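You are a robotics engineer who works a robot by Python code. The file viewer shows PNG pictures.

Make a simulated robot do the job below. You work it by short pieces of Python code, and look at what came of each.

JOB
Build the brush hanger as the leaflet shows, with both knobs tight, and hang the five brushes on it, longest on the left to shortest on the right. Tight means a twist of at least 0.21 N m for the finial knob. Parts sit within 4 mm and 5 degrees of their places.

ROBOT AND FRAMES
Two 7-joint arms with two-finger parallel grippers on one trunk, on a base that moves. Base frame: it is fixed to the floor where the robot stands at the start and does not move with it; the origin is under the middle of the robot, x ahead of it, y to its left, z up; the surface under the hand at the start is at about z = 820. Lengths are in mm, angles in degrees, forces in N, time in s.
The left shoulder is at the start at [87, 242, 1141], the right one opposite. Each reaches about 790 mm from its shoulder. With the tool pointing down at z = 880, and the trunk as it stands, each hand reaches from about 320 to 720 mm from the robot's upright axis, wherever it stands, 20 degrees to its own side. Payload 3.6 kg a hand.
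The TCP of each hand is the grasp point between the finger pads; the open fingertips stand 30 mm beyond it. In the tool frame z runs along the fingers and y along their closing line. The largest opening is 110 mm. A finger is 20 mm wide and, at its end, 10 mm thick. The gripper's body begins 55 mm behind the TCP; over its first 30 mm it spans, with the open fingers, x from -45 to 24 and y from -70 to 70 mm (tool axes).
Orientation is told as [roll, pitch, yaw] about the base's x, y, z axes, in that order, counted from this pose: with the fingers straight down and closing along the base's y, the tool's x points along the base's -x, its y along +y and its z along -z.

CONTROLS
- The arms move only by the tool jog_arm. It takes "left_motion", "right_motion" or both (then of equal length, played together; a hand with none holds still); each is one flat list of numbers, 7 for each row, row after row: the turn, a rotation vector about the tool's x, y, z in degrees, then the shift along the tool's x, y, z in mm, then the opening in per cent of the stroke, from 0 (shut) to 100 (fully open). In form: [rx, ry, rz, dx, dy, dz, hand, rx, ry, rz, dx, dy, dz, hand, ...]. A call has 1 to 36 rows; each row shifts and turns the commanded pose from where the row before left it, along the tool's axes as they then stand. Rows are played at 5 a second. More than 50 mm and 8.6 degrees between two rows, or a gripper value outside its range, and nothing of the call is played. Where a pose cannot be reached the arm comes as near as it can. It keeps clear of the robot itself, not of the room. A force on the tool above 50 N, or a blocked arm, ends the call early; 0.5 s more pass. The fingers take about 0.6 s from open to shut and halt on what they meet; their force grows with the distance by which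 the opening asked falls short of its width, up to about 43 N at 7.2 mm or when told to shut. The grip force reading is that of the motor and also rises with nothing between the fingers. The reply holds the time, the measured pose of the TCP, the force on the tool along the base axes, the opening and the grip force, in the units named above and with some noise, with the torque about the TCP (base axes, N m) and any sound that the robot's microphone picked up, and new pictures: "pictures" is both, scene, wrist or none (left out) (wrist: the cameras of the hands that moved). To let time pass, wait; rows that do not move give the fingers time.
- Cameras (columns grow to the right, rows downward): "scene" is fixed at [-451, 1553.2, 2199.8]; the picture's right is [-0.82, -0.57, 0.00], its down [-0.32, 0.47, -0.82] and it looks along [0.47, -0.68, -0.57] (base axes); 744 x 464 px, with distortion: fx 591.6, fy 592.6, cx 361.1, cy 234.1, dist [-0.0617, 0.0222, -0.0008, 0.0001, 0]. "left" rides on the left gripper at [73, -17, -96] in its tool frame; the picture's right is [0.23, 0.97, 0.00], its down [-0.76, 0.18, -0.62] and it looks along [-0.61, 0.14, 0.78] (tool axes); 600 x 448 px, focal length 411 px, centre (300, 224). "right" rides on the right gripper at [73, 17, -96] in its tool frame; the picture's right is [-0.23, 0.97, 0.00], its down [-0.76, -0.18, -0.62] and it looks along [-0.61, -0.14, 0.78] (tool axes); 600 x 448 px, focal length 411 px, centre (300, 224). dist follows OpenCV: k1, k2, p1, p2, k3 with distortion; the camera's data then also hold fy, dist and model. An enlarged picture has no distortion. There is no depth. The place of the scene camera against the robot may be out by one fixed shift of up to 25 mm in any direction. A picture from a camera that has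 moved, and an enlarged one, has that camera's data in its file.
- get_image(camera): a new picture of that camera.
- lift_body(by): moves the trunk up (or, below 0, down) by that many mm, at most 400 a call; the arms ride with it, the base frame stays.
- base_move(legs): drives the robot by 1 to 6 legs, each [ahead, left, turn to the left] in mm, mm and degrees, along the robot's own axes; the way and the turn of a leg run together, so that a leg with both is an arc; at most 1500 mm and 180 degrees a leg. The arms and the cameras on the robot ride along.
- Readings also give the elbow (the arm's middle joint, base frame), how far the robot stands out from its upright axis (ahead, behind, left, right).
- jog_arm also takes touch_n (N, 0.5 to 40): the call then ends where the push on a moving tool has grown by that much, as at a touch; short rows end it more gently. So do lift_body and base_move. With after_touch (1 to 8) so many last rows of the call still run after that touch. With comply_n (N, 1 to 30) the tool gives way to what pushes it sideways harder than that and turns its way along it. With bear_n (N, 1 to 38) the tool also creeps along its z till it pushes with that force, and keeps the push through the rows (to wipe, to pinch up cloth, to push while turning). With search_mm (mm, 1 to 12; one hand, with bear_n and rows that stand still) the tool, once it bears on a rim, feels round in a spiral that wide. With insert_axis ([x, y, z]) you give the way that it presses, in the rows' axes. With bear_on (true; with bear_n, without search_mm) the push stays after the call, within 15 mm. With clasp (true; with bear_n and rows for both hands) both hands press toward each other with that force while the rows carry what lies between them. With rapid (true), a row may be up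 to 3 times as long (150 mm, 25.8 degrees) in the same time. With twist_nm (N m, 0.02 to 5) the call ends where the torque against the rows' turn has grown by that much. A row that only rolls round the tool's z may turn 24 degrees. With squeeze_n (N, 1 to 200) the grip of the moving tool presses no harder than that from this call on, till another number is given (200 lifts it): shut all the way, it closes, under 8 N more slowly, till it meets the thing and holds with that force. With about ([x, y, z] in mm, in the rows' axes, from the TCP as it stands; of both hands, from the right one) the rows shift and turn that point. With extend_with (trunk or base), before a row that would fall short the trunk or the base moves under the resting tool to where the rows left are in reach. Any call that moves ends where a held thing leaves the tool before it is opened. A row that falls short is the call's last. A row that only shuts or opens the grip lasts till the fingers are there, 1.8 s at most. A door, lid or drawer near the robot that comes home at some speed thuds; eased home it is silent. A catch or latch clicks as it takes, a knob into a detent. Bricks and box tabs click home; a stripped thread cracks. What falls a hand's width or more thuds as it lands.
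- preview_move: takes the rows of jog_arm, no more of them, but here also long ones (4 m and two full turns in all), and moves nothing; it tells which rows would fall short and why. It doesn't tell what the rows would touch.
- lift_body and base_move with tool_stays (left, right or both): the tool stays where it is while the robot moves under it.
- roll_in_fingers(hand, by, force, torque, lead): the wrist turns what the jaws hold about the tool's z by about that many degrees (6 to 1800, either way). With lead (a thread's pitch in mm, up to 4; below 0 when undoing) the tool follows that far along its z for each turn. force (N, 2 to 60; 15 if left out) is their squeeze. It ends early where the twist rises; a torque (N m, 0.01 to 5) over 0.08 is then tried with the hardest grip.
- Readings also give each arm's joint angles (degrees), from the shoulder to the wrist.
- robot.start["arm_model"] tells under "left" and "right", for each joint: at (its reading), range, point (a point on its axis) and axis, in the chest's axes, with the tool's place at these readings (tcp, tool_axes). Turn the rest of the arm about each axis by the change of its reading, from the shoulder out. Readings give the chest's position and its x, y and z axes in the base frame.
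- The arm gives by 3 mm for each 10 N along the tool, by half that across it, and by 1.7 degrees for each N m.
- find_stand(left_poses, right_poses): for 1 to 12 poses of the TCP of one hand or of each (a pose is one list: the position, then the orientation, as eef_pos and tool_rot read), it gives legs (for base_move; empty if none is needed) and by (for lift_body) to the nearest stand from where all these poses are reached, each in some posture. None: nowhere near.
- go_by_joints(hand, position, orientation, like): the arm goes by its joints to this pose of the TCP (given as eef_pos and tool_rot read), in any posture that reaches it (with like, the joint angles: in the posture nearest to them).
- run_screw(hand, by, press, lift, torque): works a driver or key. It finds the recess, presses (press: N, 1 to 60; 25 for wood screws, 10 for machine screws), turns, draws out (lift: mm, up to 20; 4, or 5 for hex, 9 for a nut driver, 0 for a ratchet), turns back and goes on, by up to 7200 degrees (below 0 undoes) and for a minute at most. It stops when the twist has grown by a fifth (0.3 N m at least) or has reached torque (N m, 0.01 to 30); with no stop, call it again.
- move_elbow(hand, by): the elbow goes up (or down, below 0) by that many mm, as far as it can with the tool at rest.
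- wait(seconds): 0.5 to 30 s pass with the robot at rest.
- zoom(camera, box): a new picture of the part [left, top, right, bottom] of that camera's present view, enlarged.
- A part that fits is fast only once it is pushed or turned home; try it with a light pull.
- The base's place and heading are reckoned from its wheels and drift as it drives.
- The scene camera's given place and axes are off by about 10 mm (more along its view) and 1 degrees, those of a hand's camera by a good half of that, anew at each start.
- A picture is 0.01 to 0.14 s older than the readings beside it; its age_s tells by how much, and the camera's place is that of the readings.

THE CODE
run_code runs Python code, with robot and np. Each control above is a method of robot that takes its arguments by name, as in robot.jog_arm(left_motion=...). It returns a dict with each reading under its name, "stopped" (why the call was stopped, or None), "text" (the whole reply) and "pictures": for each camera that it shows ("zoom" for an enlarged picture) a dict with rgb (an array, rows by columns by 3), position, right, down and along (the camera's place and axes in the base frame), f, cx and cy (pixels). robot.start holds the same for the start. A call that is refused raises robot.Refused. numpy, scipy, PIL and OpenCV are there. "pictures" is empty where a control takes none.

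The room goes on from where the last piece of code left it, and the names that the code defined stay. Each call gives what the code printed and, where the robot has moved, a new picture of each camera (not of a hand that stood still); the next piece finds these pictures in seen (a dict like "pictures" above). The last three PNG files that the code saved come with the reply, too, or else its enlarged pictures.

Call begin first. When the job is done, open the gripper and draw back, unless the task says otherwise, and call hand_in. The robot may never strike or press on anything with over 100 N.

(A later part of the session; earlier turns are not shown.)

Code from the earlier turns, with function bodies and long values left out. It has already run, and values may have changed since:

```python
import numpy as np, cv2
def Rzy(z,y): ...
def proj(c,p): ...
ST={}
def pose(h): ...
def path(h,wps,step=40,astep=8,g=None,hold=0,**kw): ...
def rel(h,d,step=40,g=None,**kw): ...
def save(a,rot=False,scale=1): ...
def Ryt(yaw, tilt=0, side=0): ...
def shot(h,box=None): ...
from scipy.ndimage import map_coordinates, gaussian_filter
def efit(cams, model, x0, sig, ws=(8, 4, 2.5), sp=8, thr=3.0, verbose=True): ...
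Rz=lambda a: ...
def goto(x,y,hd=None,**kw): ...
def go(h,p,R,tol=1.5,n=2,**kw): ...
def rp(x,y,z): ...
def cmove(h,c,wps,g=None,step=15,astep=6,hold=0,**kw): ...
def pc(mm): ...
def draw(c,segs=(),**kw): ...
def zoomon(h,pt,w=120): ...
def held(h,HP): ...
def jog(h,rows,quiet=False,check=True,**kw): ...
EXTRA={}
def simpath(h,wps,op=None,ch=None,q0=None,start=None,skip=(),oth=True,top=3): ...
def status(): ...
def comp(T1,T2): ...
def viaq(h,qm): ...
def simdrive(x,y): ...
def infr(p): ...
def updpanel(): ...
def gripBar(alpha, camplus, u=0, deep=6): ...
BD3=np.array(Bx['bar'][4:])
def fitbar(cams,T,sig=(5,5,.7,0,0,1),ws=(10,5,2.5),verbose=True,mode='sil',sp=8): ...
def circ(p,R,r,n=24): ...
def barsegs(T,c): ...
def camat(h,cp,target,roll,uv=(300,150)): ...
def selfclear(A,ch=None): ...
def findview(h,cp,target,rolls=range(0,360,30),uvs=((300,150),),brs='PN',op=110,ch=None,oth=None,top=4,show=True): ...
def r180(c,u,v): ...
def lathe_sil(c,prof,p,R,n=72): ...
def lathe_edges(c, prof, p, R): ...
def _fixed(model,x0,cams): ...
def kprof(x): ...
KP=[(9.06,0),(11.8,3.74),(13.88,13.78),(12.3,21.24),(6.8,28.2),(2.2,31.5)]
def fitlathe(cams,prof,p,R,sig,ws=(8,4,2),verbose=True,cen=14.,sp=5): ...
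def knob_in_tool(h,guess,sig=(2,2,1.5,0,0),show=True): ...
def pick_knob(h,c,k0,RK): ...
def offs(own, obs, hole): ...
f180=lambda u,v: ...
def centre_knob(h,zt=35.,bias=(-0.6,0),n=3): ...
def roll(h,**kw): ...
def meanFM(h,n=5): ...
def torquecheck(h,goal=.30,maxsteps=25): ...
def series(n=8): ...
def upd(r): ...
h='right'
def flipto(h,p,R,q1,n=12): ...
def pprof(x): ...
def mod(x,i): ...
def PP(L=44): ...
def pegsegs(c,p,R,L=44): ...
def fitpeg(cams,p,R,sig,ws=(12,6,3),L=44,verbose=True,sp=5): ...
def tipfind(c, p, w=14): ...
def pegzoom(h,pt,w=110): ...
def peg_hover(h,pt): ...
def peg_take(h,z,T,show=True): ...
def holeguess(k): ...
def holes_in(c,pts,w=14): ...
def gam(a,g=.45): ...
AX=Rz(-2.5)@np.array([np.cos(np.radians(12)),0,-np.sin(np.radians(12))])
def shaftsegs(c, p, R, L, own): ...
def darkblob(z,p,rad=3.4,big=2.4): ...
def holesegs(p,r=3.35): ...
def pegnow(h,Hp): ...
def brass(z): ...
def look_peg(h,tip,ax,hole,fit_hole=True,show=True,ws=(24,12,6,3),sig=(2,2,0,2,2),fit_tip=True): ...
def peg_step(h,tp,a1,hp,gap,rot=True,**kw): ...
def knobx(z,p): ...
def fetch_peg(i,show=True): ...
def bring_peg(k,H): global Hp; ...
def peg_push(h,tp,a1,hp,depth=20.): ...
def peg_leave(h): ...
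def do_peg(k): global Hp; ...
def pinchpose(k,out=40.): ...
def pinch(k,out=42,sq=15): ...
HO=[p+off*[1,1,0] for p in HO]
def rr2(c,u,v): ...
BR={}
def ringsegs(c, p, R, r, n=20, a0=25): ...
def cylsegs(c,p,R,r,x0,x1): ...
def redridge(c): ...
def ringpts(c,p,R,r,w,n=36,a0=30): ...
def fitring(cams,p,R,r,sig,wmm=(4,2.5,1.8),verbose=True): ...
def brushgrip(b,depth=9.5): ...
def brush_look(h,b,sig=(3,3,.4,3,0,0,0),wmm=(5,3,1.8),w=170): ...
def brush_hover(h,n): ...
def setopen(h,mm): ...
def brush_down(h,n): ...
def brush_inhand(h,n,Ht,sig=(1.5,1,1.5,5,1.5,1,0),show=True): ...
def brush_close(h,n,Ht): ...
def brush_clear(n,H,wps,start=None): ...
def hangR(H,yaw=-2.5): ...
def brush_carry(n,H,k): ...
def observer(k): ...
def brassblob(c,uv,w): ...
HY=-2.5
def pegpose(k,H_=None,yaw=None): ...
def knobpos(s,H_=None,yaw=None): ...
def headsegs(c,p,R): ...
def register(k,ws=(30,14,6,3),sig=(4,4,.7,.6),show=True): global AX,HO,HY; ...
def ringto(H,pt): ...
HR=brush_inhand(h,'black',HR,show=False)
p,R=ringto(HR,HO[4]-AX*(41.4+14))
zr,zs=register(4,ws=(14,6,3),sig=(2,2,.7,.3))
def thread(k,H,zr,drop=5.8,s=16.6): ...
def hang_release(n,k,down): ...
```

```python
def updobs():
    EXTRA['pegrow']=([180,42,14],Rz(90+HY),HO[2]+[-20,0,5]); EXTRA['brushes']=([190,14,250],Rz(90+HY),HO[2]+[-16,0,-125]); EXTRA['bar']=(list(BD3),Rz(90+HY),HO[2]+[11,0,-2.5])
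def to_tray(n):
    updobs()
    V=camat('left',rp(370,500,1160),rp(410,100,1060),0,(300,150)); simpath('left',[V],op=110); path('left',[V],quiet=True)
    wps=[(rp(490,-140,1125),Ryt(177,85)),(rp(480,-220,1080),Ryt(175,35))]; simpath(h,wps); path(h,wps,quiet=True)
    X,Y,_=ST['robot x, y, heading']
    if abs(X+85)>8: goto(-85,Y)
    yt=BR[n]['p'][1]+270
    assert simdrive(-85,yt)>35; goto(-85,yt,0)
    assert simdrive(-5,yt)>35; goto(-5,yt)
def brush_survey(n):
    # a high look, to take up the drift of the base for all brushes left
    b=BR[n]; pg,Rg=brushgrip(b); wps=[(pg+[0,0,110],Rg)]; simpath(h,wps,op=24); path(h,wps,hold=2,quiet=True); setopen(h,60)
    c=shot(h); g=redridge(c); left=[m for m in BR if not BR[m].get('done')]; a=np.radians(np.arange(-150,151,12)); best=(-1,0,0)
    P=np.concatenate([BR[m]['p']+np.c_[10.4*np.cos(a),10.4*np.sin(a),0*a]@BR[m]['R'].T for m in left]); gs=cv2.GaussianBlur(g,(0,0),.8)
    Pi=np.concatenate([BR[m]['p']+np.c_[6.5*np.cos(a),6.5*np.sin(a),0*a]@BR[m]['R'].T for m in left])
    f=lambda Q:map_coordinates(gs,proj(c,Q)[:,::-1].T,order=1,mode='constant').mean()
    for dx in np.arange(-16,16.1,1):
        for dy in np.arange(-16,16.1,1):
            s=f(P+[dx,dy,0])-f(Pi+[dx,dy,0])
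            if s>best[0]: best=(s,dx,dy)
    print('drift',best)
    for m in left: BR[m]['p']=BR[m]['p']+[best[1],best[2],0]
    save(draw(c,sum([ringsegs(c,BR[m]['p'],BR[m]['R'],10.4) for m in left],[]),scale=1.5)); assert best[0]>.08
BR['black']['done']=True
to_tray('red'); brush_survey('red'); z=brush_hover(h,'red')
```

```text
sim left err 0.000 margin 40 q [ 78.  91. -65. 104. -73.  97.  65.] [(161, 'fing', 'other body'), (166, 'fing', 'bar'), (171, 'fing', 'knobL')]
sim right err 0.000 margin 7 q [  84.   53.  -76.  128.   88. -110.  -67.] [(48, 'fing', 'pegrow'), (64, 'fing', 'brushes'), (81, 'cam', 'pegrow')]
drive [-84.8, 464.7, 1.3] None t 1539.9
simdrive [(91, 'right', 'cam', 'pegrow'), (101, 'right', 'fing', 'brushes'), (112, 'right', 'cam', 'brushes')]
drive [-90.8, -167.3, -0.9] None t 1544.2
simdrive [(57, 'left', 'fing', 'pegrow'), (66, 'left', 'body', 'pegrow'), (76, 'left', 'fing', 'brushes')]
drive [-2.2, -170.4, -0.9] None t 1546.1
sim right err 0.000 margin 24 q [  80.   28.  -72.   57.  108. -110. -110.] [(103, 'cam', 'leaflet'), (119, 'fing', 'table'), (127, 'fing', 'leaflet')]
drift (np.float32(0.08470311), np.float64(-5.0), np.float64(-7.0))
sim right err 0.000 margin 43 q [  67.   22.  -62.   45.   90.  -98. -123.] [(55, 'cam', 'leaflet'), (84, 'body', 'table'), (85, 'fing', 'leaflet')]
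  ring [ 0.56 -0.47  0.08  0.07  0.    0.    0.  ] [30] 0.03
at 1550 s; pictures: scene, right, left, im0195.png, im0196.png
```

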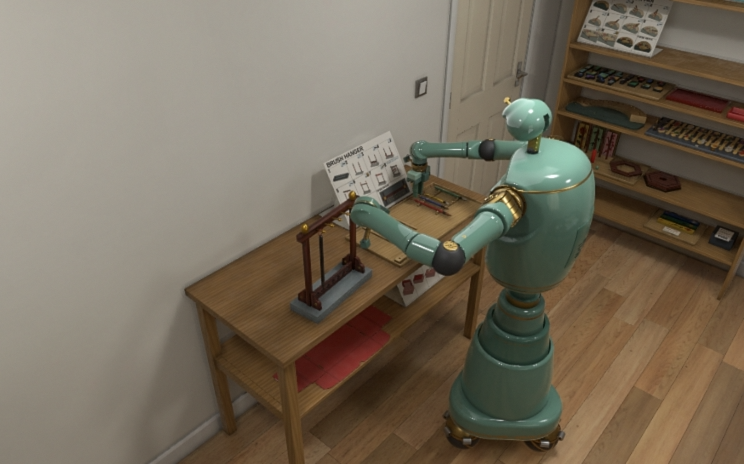

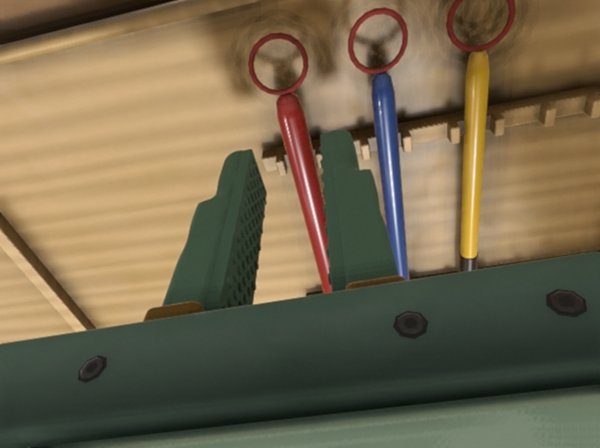

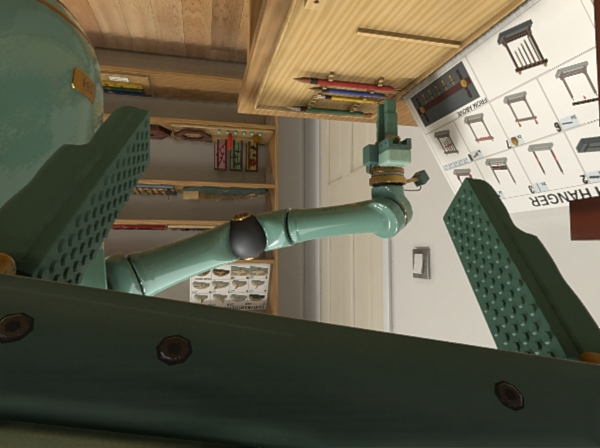

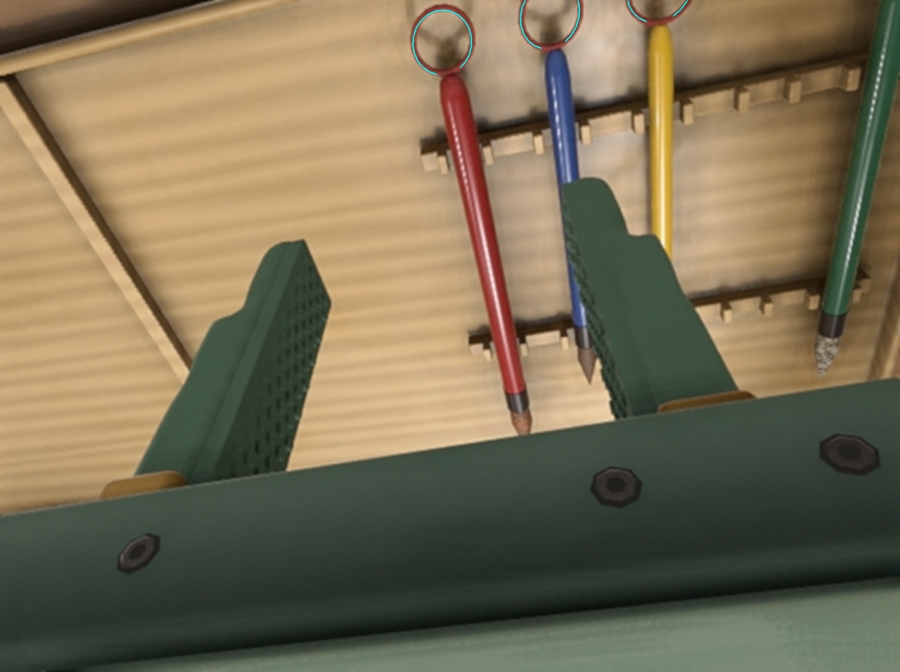

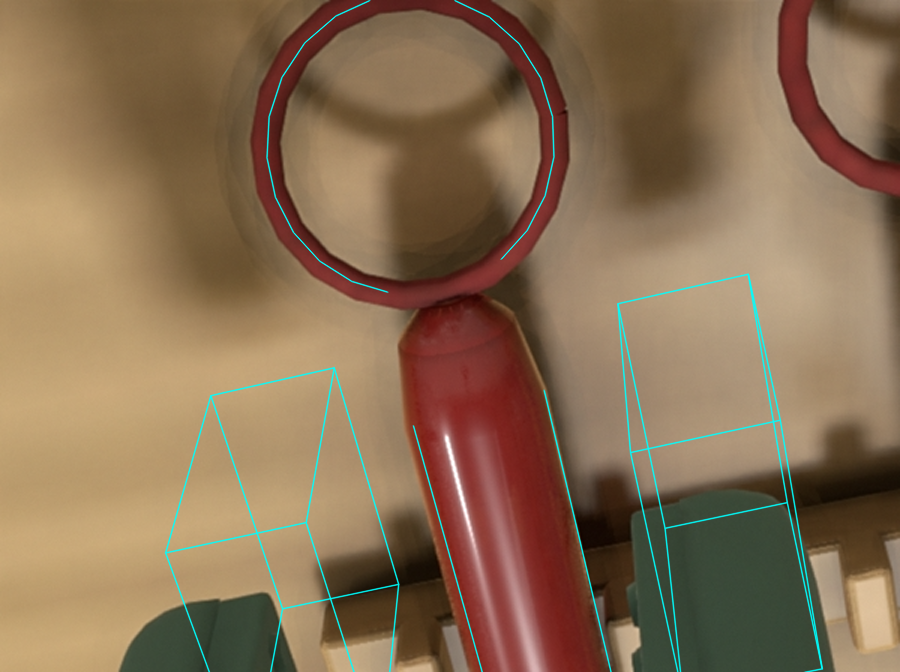

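```python
def brush_carry(n,H,k):
    X,Y,_=ST['robot x, y, heading']; rel(h,[-20,0,50],quiet=True)
    goto(-95,Y)
    RH=hangR(H); wps=[(rp(530,-230,1060),Ryt(175,25)),(rp(505,-170,1120),Ryt(177,60)),(rp(495,-130,1125),RH)]
    simpath(h,wps); assert brush_clear(n,H,wps)>30; path(h,wps,quiet=True)
    yt=HO[k][1]+122
    assert simdrive(-95,yt)>35; goto(-95,yt,0)
    assert simdrive(-70,yt)>25; goto(-70,yt)
def coarse(k):
    # shift of the hanger by the two knobs in the side view, then by the peg heads in the hand view
    global HO
    c=shot('left'); M=brass(c).astype(np.float32); best=(-1,0)
    def disc(p,r,n=5): return np.array([p+[a,0,b] for a in np.linspace(-r,r,n) for b in np.linspace(-r,r,n) if a*a+b*b<=r*r+1])
    f=lambda M,c,Q:map_coordinates(M,proj(c,Q)[:,::-1].T,order=1,mode='constant').mean()
    In=np.concatenate([disc(knobpos(s)+[0,0,15],11,9) for s in(-1,1)]); Out=np.array([knobpos(s)+[a,0,b] for s in(-1,1) for a in(-16.5,16.5) for b in(12,16,20)])
    dx=max(np.arange(-16,16.1,.5),key=lambda d:f(M,c,In+[d,0,0])-f(M,c,Out+[d,0,0]))
    c=shot(h); M=brass(c).astype(np.float32); a=np.linspace(0,6.28,12); hd=[HO[j]-AX*30+[dx,0,0] for j in range(5)]
    In=np.concatenate([p+np.c_[0*a,np.cos(a),np.sin(a)]*4 for p in hd]); Out=np.concatenate([p+np.array([[0,-8,0],[0,8,0]]) for p in hd])
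    dy=max(np.arange(-16,16.1,.5),key=lambda d:f(M,c,In+[0,d,0])-f(M,c,Out+[0,d,0])); print('coarse',dx,dy)
    HO=[p+[dx,dy,0] for p in HO]
def line_up(n,k):
    global HR
    observer(k); coarse(k); register(k,ws=(16,8,4))
    HR=brush_inhand(h,n,HR,show=False)
    p,R=ringto(HR,HO[k]-AX*(41.4+14)); go(h,p,R,step=8,touch_n=2.5)
    return register(k,ws=(14,6,3),sig=(2,2,.7,.3))
Ht=brush_down(h,'red'); HR=brush_close(h,'red',Ht); brush_carry('red',HR,3); zr,zs=line_up('red',3)
```

```text
ring [ 0.02 -0.02  0.06  0.28  0.    0.    0.  ] [31] 0.03
  ring [ 1.12 -0.47 -0.03  0.15  0.    0.    0.  ] [26] 0.04
to go [  0.23   0.09 -22.6 ]
R t=1554 p=[ 597.2 -442.1  860. ] rot=[ -0.3  -0.4 171. ] F=[ 0.  -0.2 -0.4] M=[ 0.   -0.01  0.01] op=23.2 gf=0.0 
  ring [0.08 0.72 0.02 0.15 0.   0.   0.  ] [25] 0.04
ring in tool [29.07  0.89 20.91]
  ring [-1.34 -0.14  0.77  0.06  0.    0.    0.  ] [27] 0.05
ring in tool [28.62 -0.48 20.73]
R t=1557 p=[ 597.3 -442.3  859.3] rot=[ -0.4  -0.1 171. ] F=[1.3 1.7 0.2] M=[ 0.09  0.   -0.21] op=10.4 gf=23.4 
R t=1560 p=[ 596.1 -443.6  958.7] rot=[ -0.4   0.1 171.3] F=[ 0.   0.5 -0.1] M=[ 0.    0.   -0.02] op=10.3 gf=23.8 
  ring [ 0.23 -0.06  0.24 -1.17 -0.08  0.    0.  ] [36] 0.04
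in hand [28.85  0.1  20.51] axis [ 1.   -0.   -0.01] normal [-0.    0.15 -0.99]
drive [-90.0, -169.6, -0.8] None t 1562.9
sim right err 0.000 margin 11 q [  53.   31.  -71.  129.    7. -119.  -67.] [(173, 'fing', 'table'), (222, 'body', 'pegs'), (230, 'upper', 'table')]
brush clear [(109, 'table'), (135, 'pegs'), (232, 'leaflet')]
simdrive [(80, 'right', 'fing', 'pegrow'), (97, 'right', 'fing', 'brushes'), (115, 'right', 'fing', 'knobR')]
drive [-98.9, 421.5, -0.8] None t 1570.2
simdrive [(59, 'right', 'fing', 'pegrow'), (77, 'right', 'fing', 'brushes'), (100, 'right', 'fing', 'bar')]
drive [-71.2, 418.7, -1.0] None t 1571.5
sim left err 0.000 margin 41 q [ 96.  38. -75.  74. -80.  84.  92.] [(105, 'fing', 'bar'), (106, 'fing', 'knobL'), (112, 'fing', 'postL')]
coarse 2.0 -9.5
fit [ 0.81  1.54 -0.73 -0.44] n [125, 63] med 0.41 sd [0.02 0.03 0.03 0.01]
  ring [ 0.03  0.1  -0.01 -0.22 -0.07  0.    0.  ] [27] 0.03
in hand [28.88  0.   20.5 ] axis [ 1.   -0.   -0.01] normal [-0.01  0.14 -0.99]
R t=1577 p=[ 487.7  297.5 1123.6] rot=[-39.6  89.6 128.4] F=[-0.8 -0.3  0. ] M=[0.02 0.01 0.01] op=10.3 gf=22.9 
fit [ 0.15 -0.55 -0.02 -0.02] n [126, 58] med 0.44 sd [0.02 0.03 0.03 0.01]
at 1577 s; pictures: scene, right, left, im0198.png, im0199.png, im0200.png
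```

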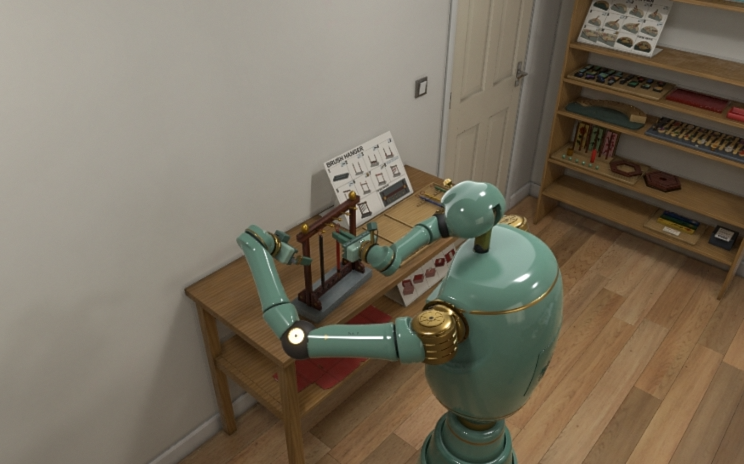

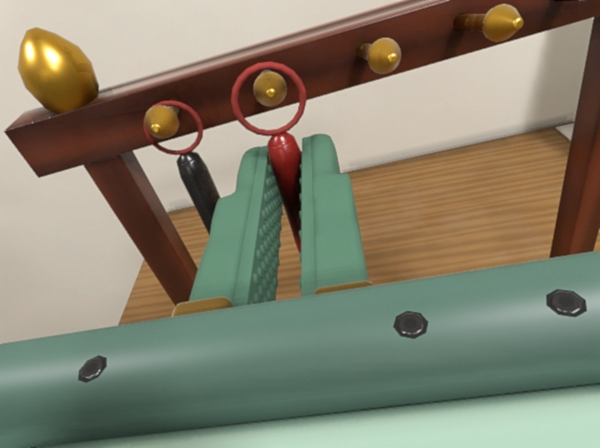

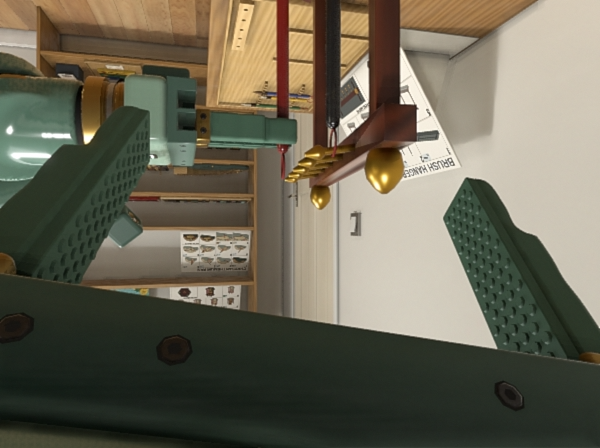

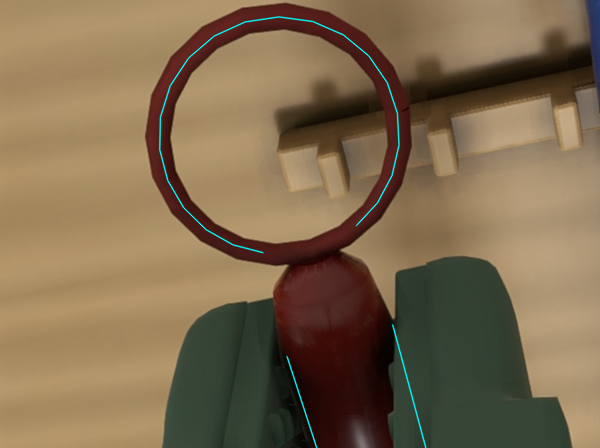

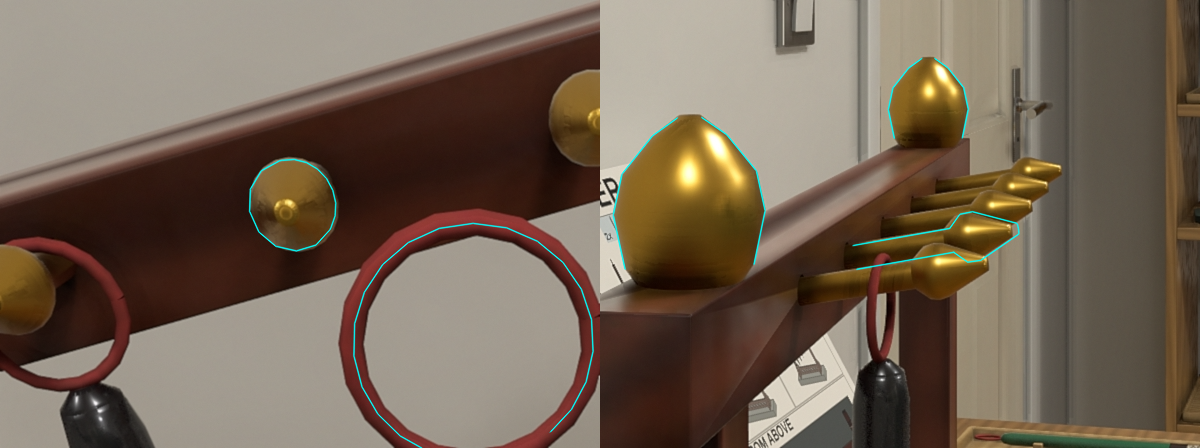

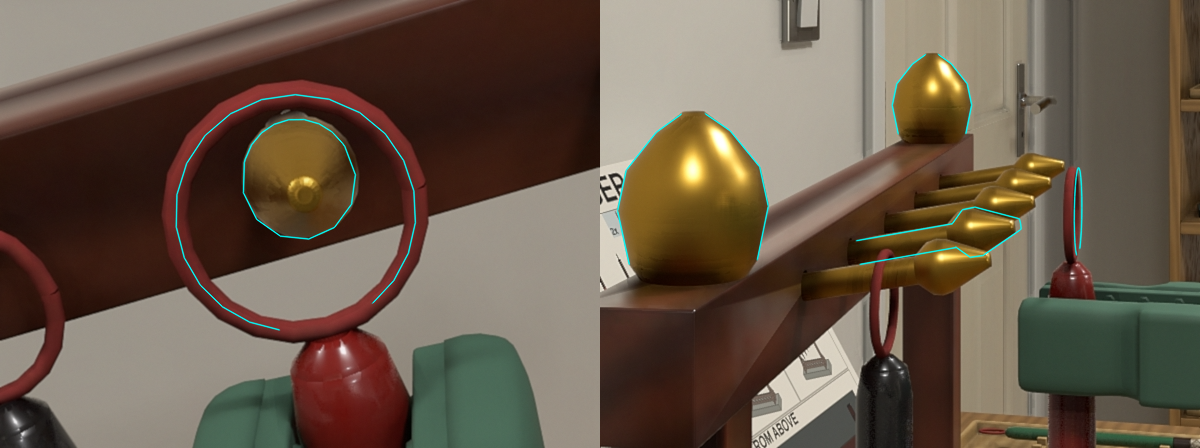

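```python
r=thread(3,HR,zr,s=15.8)
```

```text
R t=1581 p=[ 527.4  293.8 1115.8] rot=[-43.3  89.7 124.9] F=[0.5 0.8 0.2] M=[ 0.02 -0.01  0.01] op=10.3 gf=23.1 
ring from hole [-15.52  -1.39   2.84]
at 1581 s; pictures: scene, right, im0201.png
```

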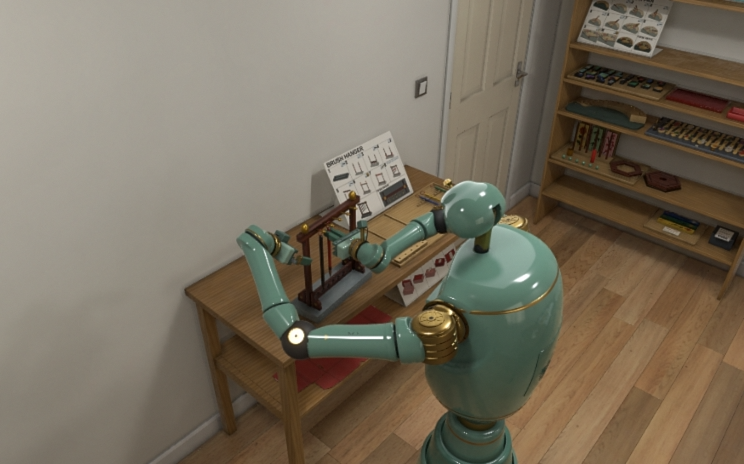

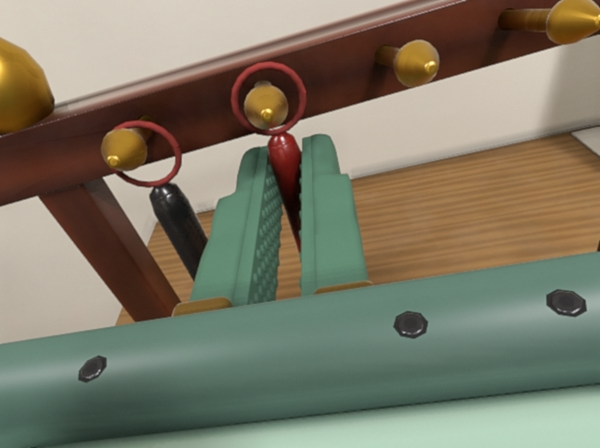

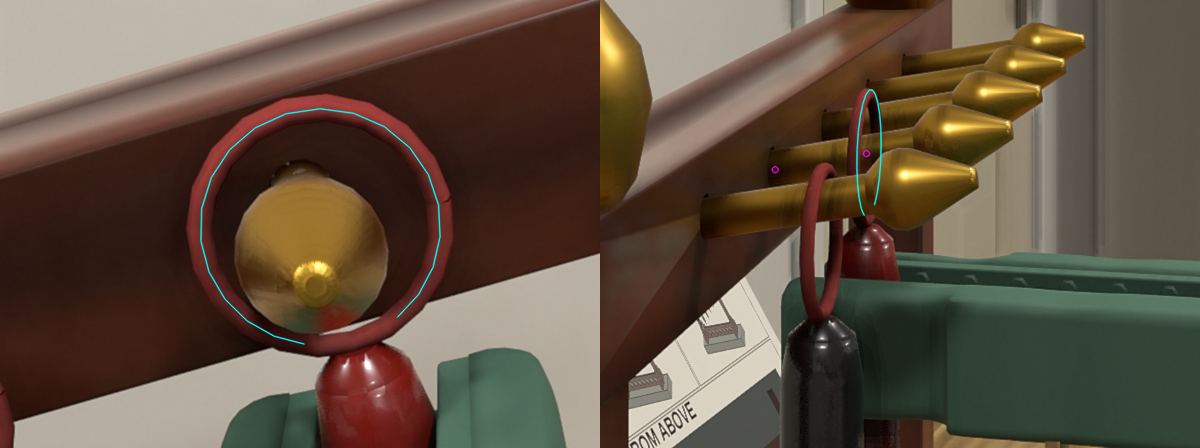

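```python
import inspect
rel(h,[0,1.3,0],step=.7,touch_n=1.5,hold=2)
hang_release('red',3,5.8)
status()
```

```text
R t=1582 p=[ 527.6  293.9 1115.7] rot=[-40.1  89.6 128.1] F=[-0.1  0.3  0.7] M=[-0.01 -0.01  0.01] op=10.3 gf=23.1 
R t=1584 p=[ 528.3  295.2 1109.8] rot=[-41.3  89.6 126.8] F=[-0.7 -0.2 -0.9] M=[0.01 0.02 0.  ] op=10.3 gf=23.1 
R t=1589 p=[ 468.1  308.9 1107. ] rot=[-34.8  89.5 133.5] F=[-0.4  0.3  0.6] M=[-0.01 -0.02  0.05] op=22.3 gf=0.2 
L t=1589 p=[ 510.6  531.9 1204. ] rot=[  15.7  -48.9 -106. ] F=[-0.1  0.  -0.4] M=[ 0.   -0.01  0.03] op=110.0 gf=0.1 
   J left [  84.6   32.   -51.1   73.4 -103.4   99.1   91.8] elbow [267.0, 800.7, 1201.0]
   clear [(102, 'fing', 'knobL'), (103, 'fing', 'bar'), (109, 'fing', 'postL')]
R t=1589 p=[ 468.1  308.9 1107. ] rot=[-34.8  89.5 133.5] F=[-0.4  0.3  0.6] M=[-0.01 -0.02  0.05] op=22.3 gf=0.2 
   J right [  68.8   26.   -85.9  115.8   17.2 -123.1  -50.1] elbow [242.6, 62.4, 1103.8]
   clear [(29, 'fing', 'pegrow'), (36, 'fing', 'brushes'), (60, 'fing', 'bar')]
   arms [(144, 'fing', 'body'), (166, 'fing', 'wrist')] robot [-71.4, 418.7, -1.0] [-33.6, 417.8, 1239.8]
at 1589 s; pictures: scene, right, im0202.png
```

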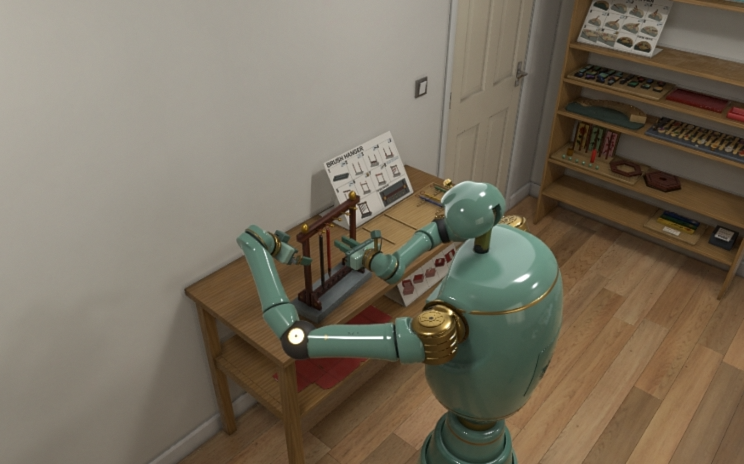

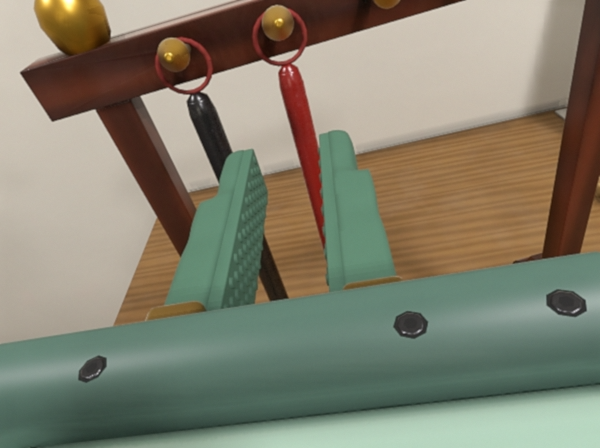

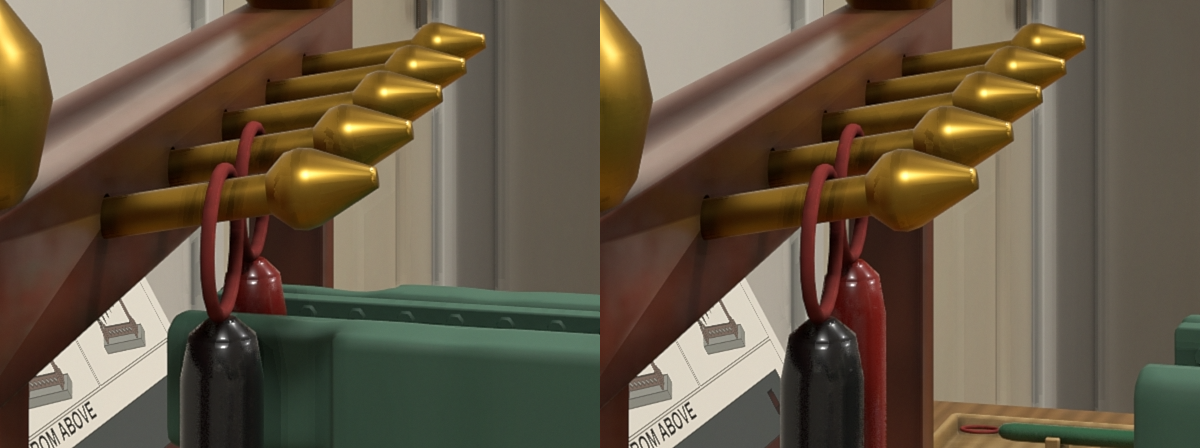

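```python
BR['red']['done']=True
to_tray('green')
try:
    brush_survey('green')
except AssertionError as e:
    print('survey weak')
status()
```

```text
sim left err 0.000 margin 41 q [ 78.  90. -65. 103. -73.  98.  65.] [(125, 'fing', 'knobL'), (130, 'fing', 'bar'), (130, 'fing', 'postL')]
sim right err 0.000 margin 6 q [  82.   54.  -75.  128.   87. -109.  -70.] [(42, 'fing', 'pegrow'), (57, 'fing', 'brushes'), (80, 'fing', 'bar')]
drive [-84.0, 415.8, -0.9] None t 1594.9
simdrive [(102, 'right', 'cam', 'pegrow'), (112, 'right', 'fing', 'brushes'), (123, 'right', 'cam', 'brushes')]
drive [-88.8, -326.5, -1.2] None t 1599.5
simdrive [(95, 'left', 'body', 'knobR'), (95, 'left', 'body', 'pegrow'), (99, 'left', 'body', 'bar')]
drive [-3.3, -326.7, -1.7] None t 1601.0
sim right err 0.000 margin 23 q [  80.   33.  -76.   69.  111. -109. -104.] [(118, 'fing', 'table'), (157, 'fing', 'leaflet'), (158, 'cam', 'leaflet')]
drift (np.float32(0.1501095), np.float64(-6.0), np.float64(-10.0))
L t=1603 p=[ 390.9   40.2 1146.6] rot=[  14.4  -46.1 -105.4] F=[-0.6 -1.  -0.1] M=[0.02 0.04 0.  ] op=110.0 gf=0.0 
   J left [ 50.2  92.2 -39.  103.7 -70.6  95.5  63.7] elbow [94.2, 222.4, 1249.0]
   clear [(91, 'body', 'knobR'), (92, 'body', 'pegrow'), (95, 'body', 'bar')]
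R t=1603 p=[ 572.6 -593.3  969.4] rot=[ -0.1   0.2 171.2] F=[-0.1  0.2  0.1] M=[ 0.    0.02 -0.01] op=60.0 gf=0.2 
   J right [  78.2   32.1  -72.5   68.4  109.4 -111.4 -102.9] elbow [316.6, -722.9, 1158.9]
   clear [(119, 'fing', 'table'), (149, 'fing', 'leaflet'), (159, 'cam', 'leaflet')]
   arms [(363, 'upper', 'upper'), (552, 'fing', 'body')] robot [-3.5, -326.7, -1.7] [37.1, -330.2, 1239.2]
at 1603 s; pictures: scene, right, left, im0203.png
```

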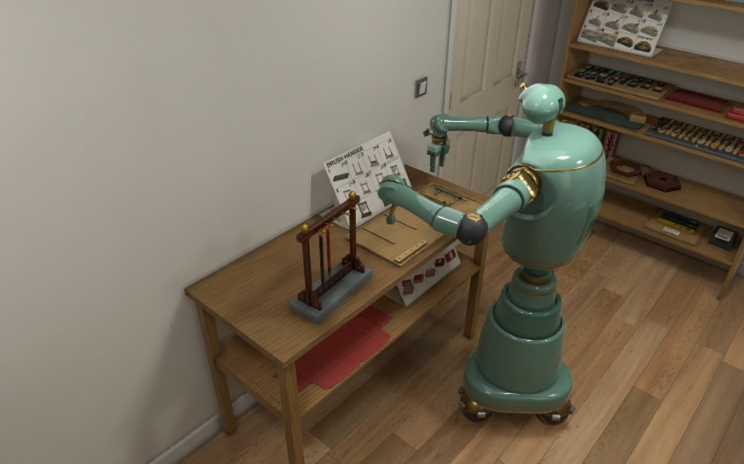

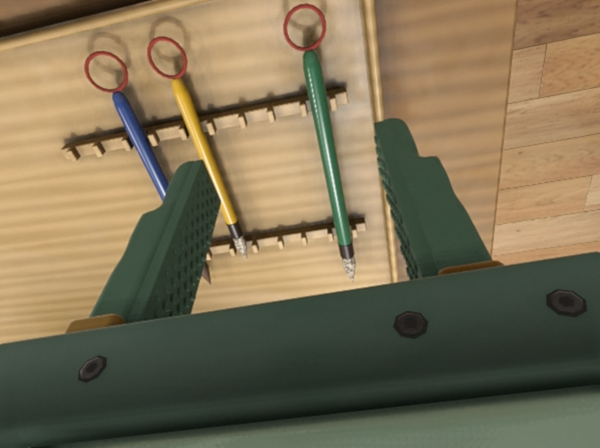

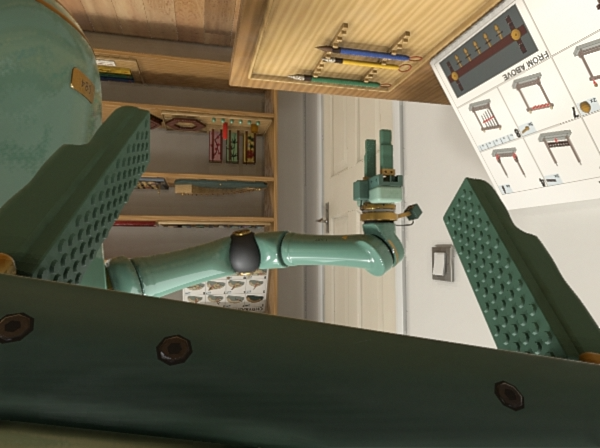

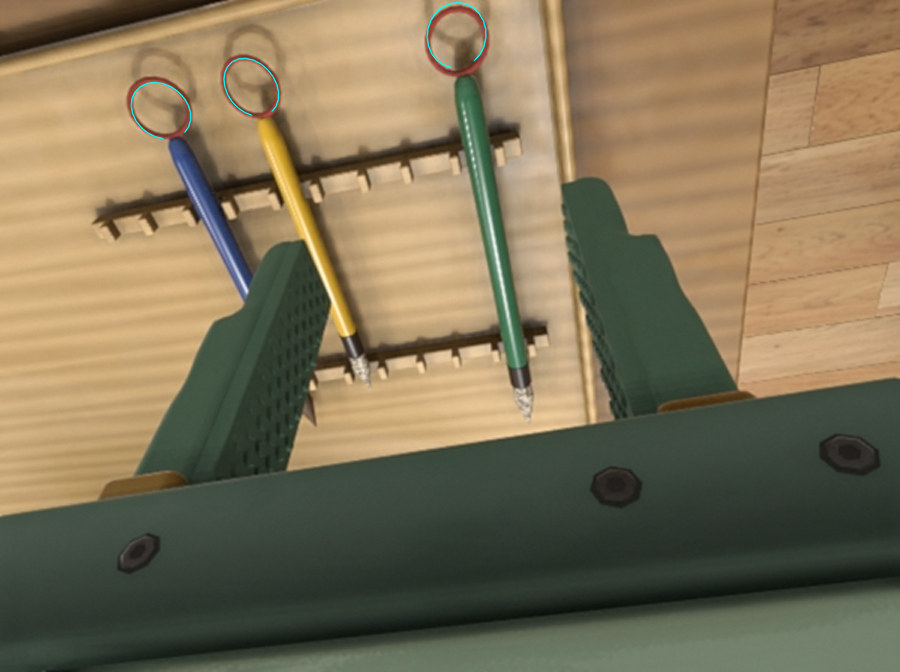

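```python
z=brush_hover(h,'green'); print(BR['green'])
```

```text
sim right err 0.000 margin 51 q [  65.   28.  -67.   58.   93.  -99. -116.] [(83, 'body', 'table'), (108, 'cam', 'table'), (120, 'wrist', 'table')]
  ring [-2.17 -0.32  0.02  0.2   0.    0.    0.  ] [36] 0.03
{'p': array([ 592.36, -607.62,  837.41]), 'R': array([[ 0.99,  0.15, -0.03],
       [-0.15,  0.98, -0.16],
       [ 0.  ,  0.16,  0.99]]), 'r': np.float64(10.42774469328039), 'L': np.float64(195.1887695431278), 'rad': np.float64(4.5)}
at 1605 s; pictures: scene, right, im0204.png
```

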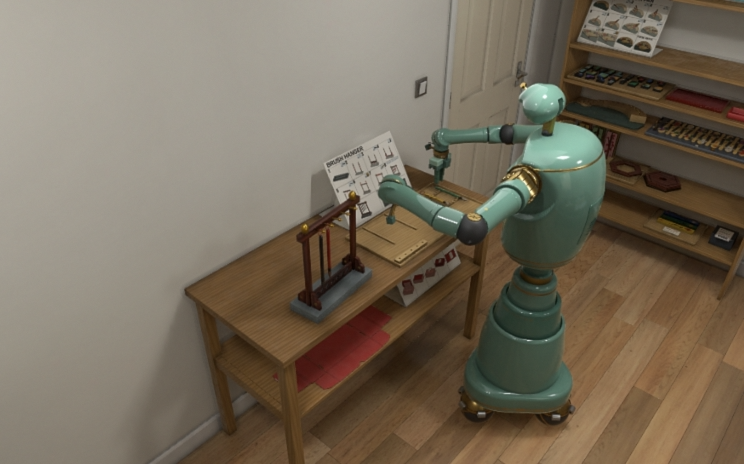

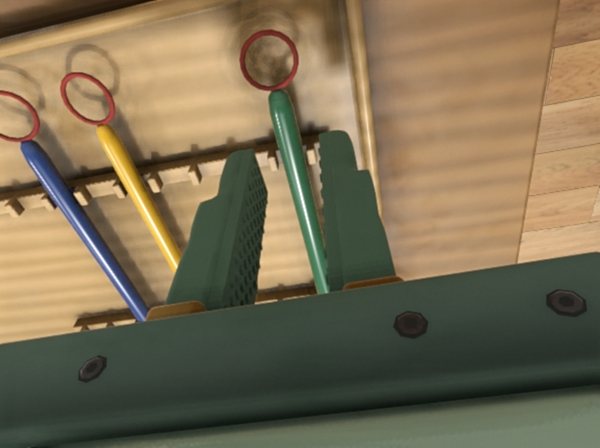

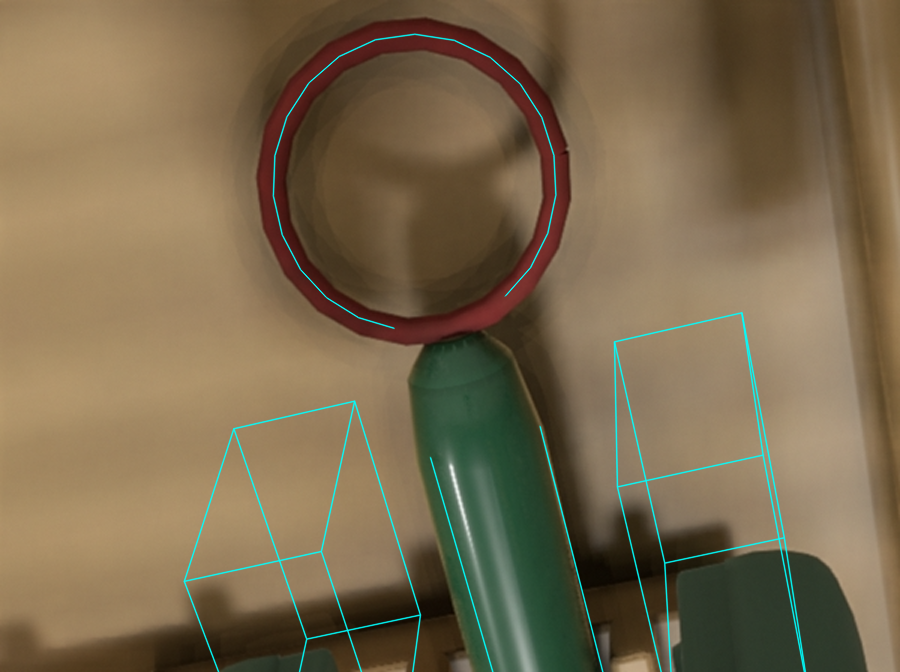

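```python
BR['green']['rad']=4.75
Ht=brush_down(h,'green'); print(Ht)
```

```text
ring [-0.02  0.05  0.03  0.16  0.    0.    0.  ] [32] 0.03
  ring [ 1.31  0.24 -0.14  0.41  0.    0.    0.  ] [26] 0.04
to go [ -1.1   -1.19 -17.57]
R t=1609 p=[ 566.  -602.4  857.5] rot=[  0.2   0.2 171.1] F=[ 0.2  0.1 -0.4] M=[-0.03 -0.01 -0.01] op=22.1 gf=0.0 
  ring [ 0.07 -0.03  0.06 -0.17  0.    0.    0.  ] [24] 0.04
ring in tool [28.05  0.37 20.27]
(array([28.05,  0.37, 20.27]), array([[ 1.  ,  0.  ,  0.  ],
       [ 0.  , -0.98,  0.17],
       [ 0.  , -0.17, -0.98]]))
at 1609 s; pictures: scene, right, im0205.png
```

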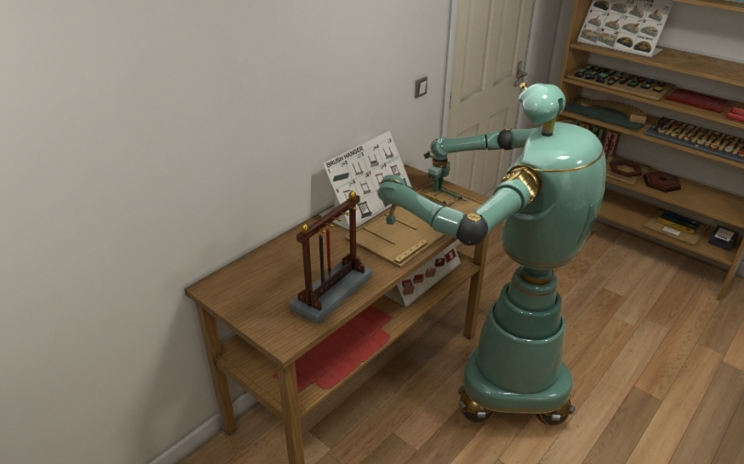

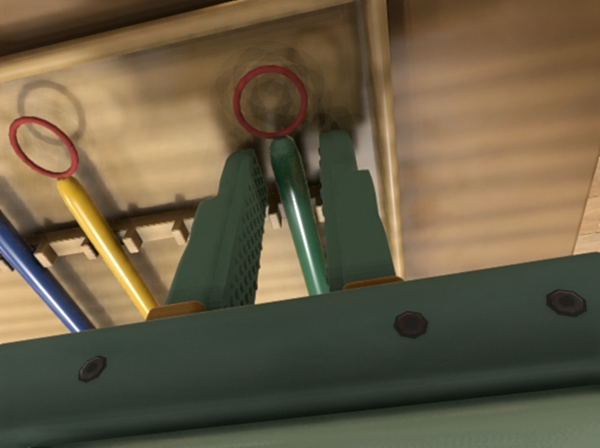

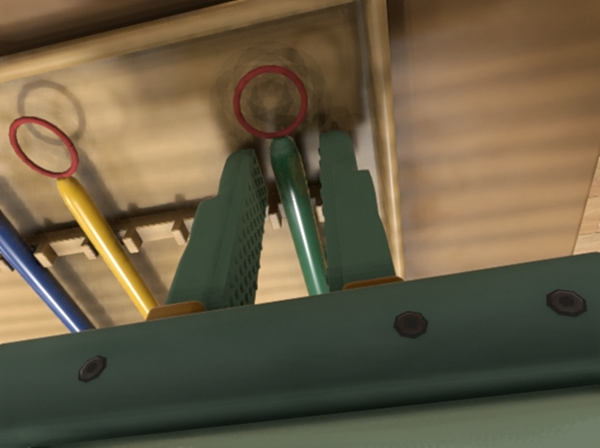

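```python
def brush_close(h,n,Ht):
    b=BR[n]; jog(h,[[0]*6+[0]]*2,squeeze_n=4,quiet=True); jog(h,[[0]*6+[0]]*2,squeeze_n=12)
    assert abs(ST[h+'_opening']-2*b['rad']+.4)<2,'bad grip'
    r=rel(h,[0,0,20],step=4,touch_n=4); assert not r['stopped']
    jog(h,[[0]*6+[0]]*2,squeeze_n=25,quiet=True)
    rel(h,[0,0,80],step=20,hold=2)
    return brush_inhand(h,n,(Ht[0]*[1,0,1],Ht[1]))
HR=brush_close(h,'green',Ht); print(HR)
```

```text
R t=1611 p=[ 566.  -602.7  857.5] rot=[  0.3   0.2 170.8] F=[0.  1.1 1.8] M=[ 0.05  0.02 -0.17] op=9.4 gf=23.8 
R t=1612 p=[ 565.6 -601.2  877.8] rot=[  0.4   0.2 171. ] F=[-0.6 -0.2  0.6] M=[-0.01  0.    0.03] op=9.4 gf=23.6 
R t=1614 p=[ 563.9 -602.7  956.3] rot=[  0.3   0.1 170.8] F=[ 0.8 -1.2 -0.4] M=[ 0.01 -0.02 -0.01] op=9.4 gf=23.3 
  ring [-0.12 -0.07 -0.06 -1.03 -0.07  0.    0.  ] [36] 0.03
in hand [27.93  0.06 20.34] axis [ 1.  0. -0.] normal [-0.    0.16 -0.99]
(array([27.93,  0.06, 20.34]), array([[ 1.  ,  0.  , -0.  ],
       [ 0.  , -0.99,  0.16],
       [-0.  , -0.16, -0.99]]))
at 1614 s; pictures: scene, right, im0206.png
```

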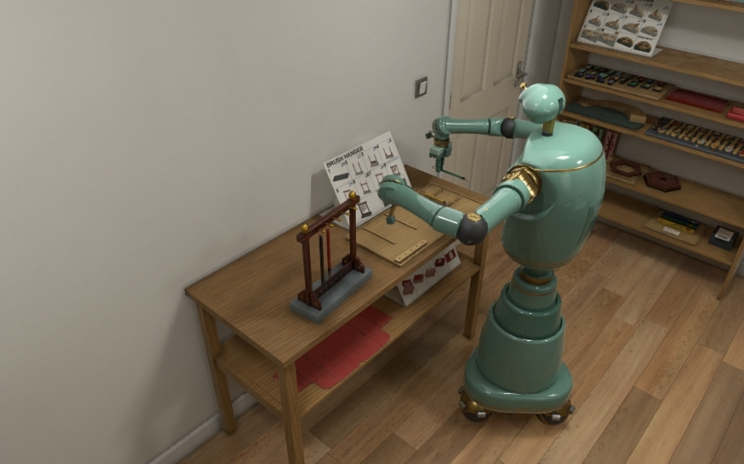

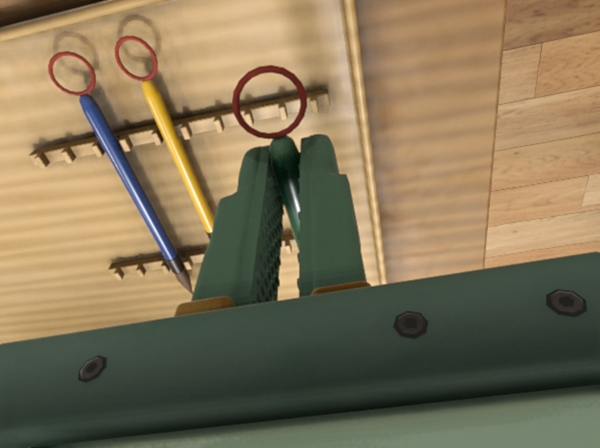

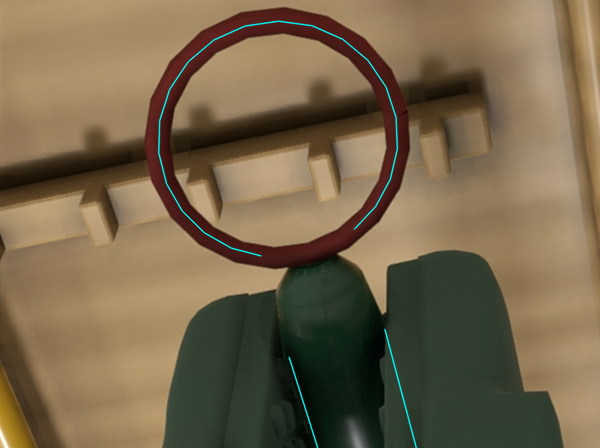

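```python
brush_carry('green',HR,2)
def observer(k):
    VO=camat('left',np.array([500,max(HO[k][1]+360,HO[4][1]+305),1205.]),HO[k]+[-30,0,-15],0,(300,140)); simpath('left',[VO],op=110); path('left',[VO],hold=2,quiet=True)
status()
```

```text
drive [-92.8, -328.8, -2.0] None t 1616.1
sim right err 0.000 margin 10 q [  53.   30.  -71.  129.    6. -119.  -68.] [(169, 'fing', 'table'), (234, 'upper', 'table'), (240, 'fore', 'table')]
brush clear [(128, 'table'), (269, 'leaflet'), (302, 'pegs')]
simdrive [(90, 'right', 'fing', 'pegrow'), (108, 'right', 'fing', 'brushes'), (122, 'right', 'fing', 'knobR')]
drive [-101.2, 348.3, 1.0] None t 1624.5
simdrive [(62, 'right', 'fing', 'pegrow'), (80, 'right', 'fing', 'brushes'), (103, 'right', 'fing', 'bar')]
drive [-68.5, 369.8, 1.0] None t 1625.8
L t=1626 p=[ 302.8  755.9 1146. ] rot=[  14.4  -46.  -102.6] F=[ 0.4 -0.2 -0.3] M=[ 0.01  0.01 -0.03] op=110.0 gf=0.1 
   J left [ 50.2  92.2 -39.  103.7 -70.6  95.5  63.7] elbow [-1.8, 922.8, 1249.3]
   clear [(343, 'fing', 'table'), (376, 'fing', 'knobL'), (380, 'fing', 'postL')]
R t=1626 p=[ 424.5  246.1 1124.4] rot=[  55.6   89.8 -132.9] F=[0.6 0.2 0.7] M=[ 0.   -0.01 -0.01] op=9.4 gf=23.7 
   J right [  65.8   33.1  -84.3  129.9   18.8 -129.9  -50.7] elbow [232.6, -14.8, 1103.5]
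   clear [(63, 'fing', 'pegrow'), (81, 'fing', 'brushes'), (104, 'fing', 'bar')]
   arms [(325, 'upper', 'fore'), (328, 'upper', 'wrist')] robot [-68.5, 369.8, 1.0] [-31.9, 367.9, 1239.7]
at 1626 s; pictures: scene, right, left
```

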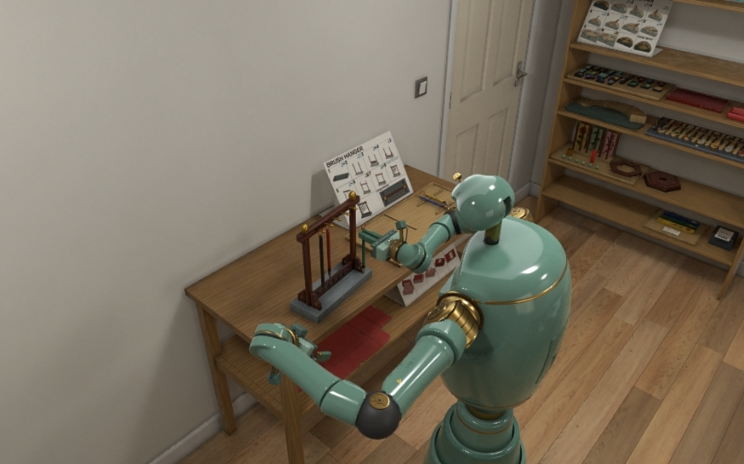

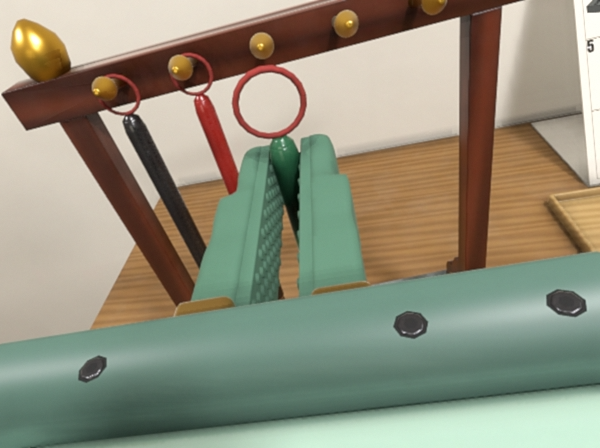

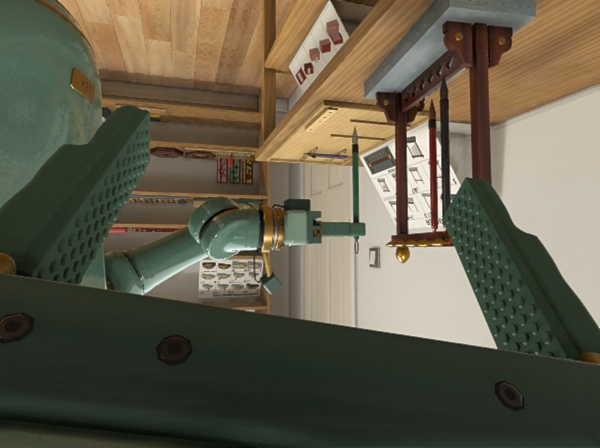

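```python
zr,zs=line_up('green',2); print(HO[2],HY); status()
```

```text
sim left err 0.000 margin 41 q [ 97.  37. -75.  70. -79.  88.  86.] [(85, 'fing', 'knobL'), (92, 'fing', 'postL'), (95, 'fing', 'bar')]
coarse 2.0 -8.5
fit [0.23 0.35 1.2  0.49] n [58, 64] med 0.93 sd [0.05 0.04 0.03 0.02]
  ring [-0.01  0.09 -0.04 -0.18 -0.14  0.    0.  ] [30] 0.03
in hand [27.92 -0.04 20.37] axis [ 1.  0. -0.] normal [-0.    0.15 -0.99]
R t=1632 p=[ 488.3  244.7 1125.1] rot=[  59.5   89.8 -132.5] F=[-0.1  0.   0.4] M=[ 0.02 -0.01  0.  ] op=9.4 gf=23.2 
fit [-0.65 -0.59  0.55  0.36] n [51, 25] med 0.97 sd [0.06 0.05 0.05 0.03]
[ 561.58  237.97 1142.52] -2.692087692553093
L t=1632 p=[ 509.4  514.9 1204.4] rot=[  15.9  -49.5 -106.1] F=[ 0.  -0.2 -0.5] M=[0.   0.   0.03] op=110.0 gf=0.0 
   J left [  84.7   32.1  -50.3   70.1 -103.1  102.4   86.1] elbow [252.3, 760.9, 1202.6]
   clear [(86, 'fing', 'knobL'), (93, 'fing', 'postL'), (96, 'fing', 'bar')]
R t=1632 p=[ 488.3  244.7 1125.1] rot=[  59.5   89.8 -132.5] F=[-0.1  0.   0.4] M=[ 0.02 -0.01  0.  ] op=9.4 gf=23.2 
   J right [  71.    30.   -84.2  116.2   18.3 -120.2  -52.3] elbow [252.3, -0.6, 1119.9]
   clear [(4, 'fing', 'pegrow'), (17, 'fing', 'brushes'), (40, 'fing', 'bar')]
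   arms [(179, 'fing', 'body'), (192, 'fing', 'wrist')] robot [-68.6, 369.7, 1.0] [-32.4, 368.5, 1239.5]
at 1632 s; pictures: scene, right, left, im0207.png, im0208.png
```

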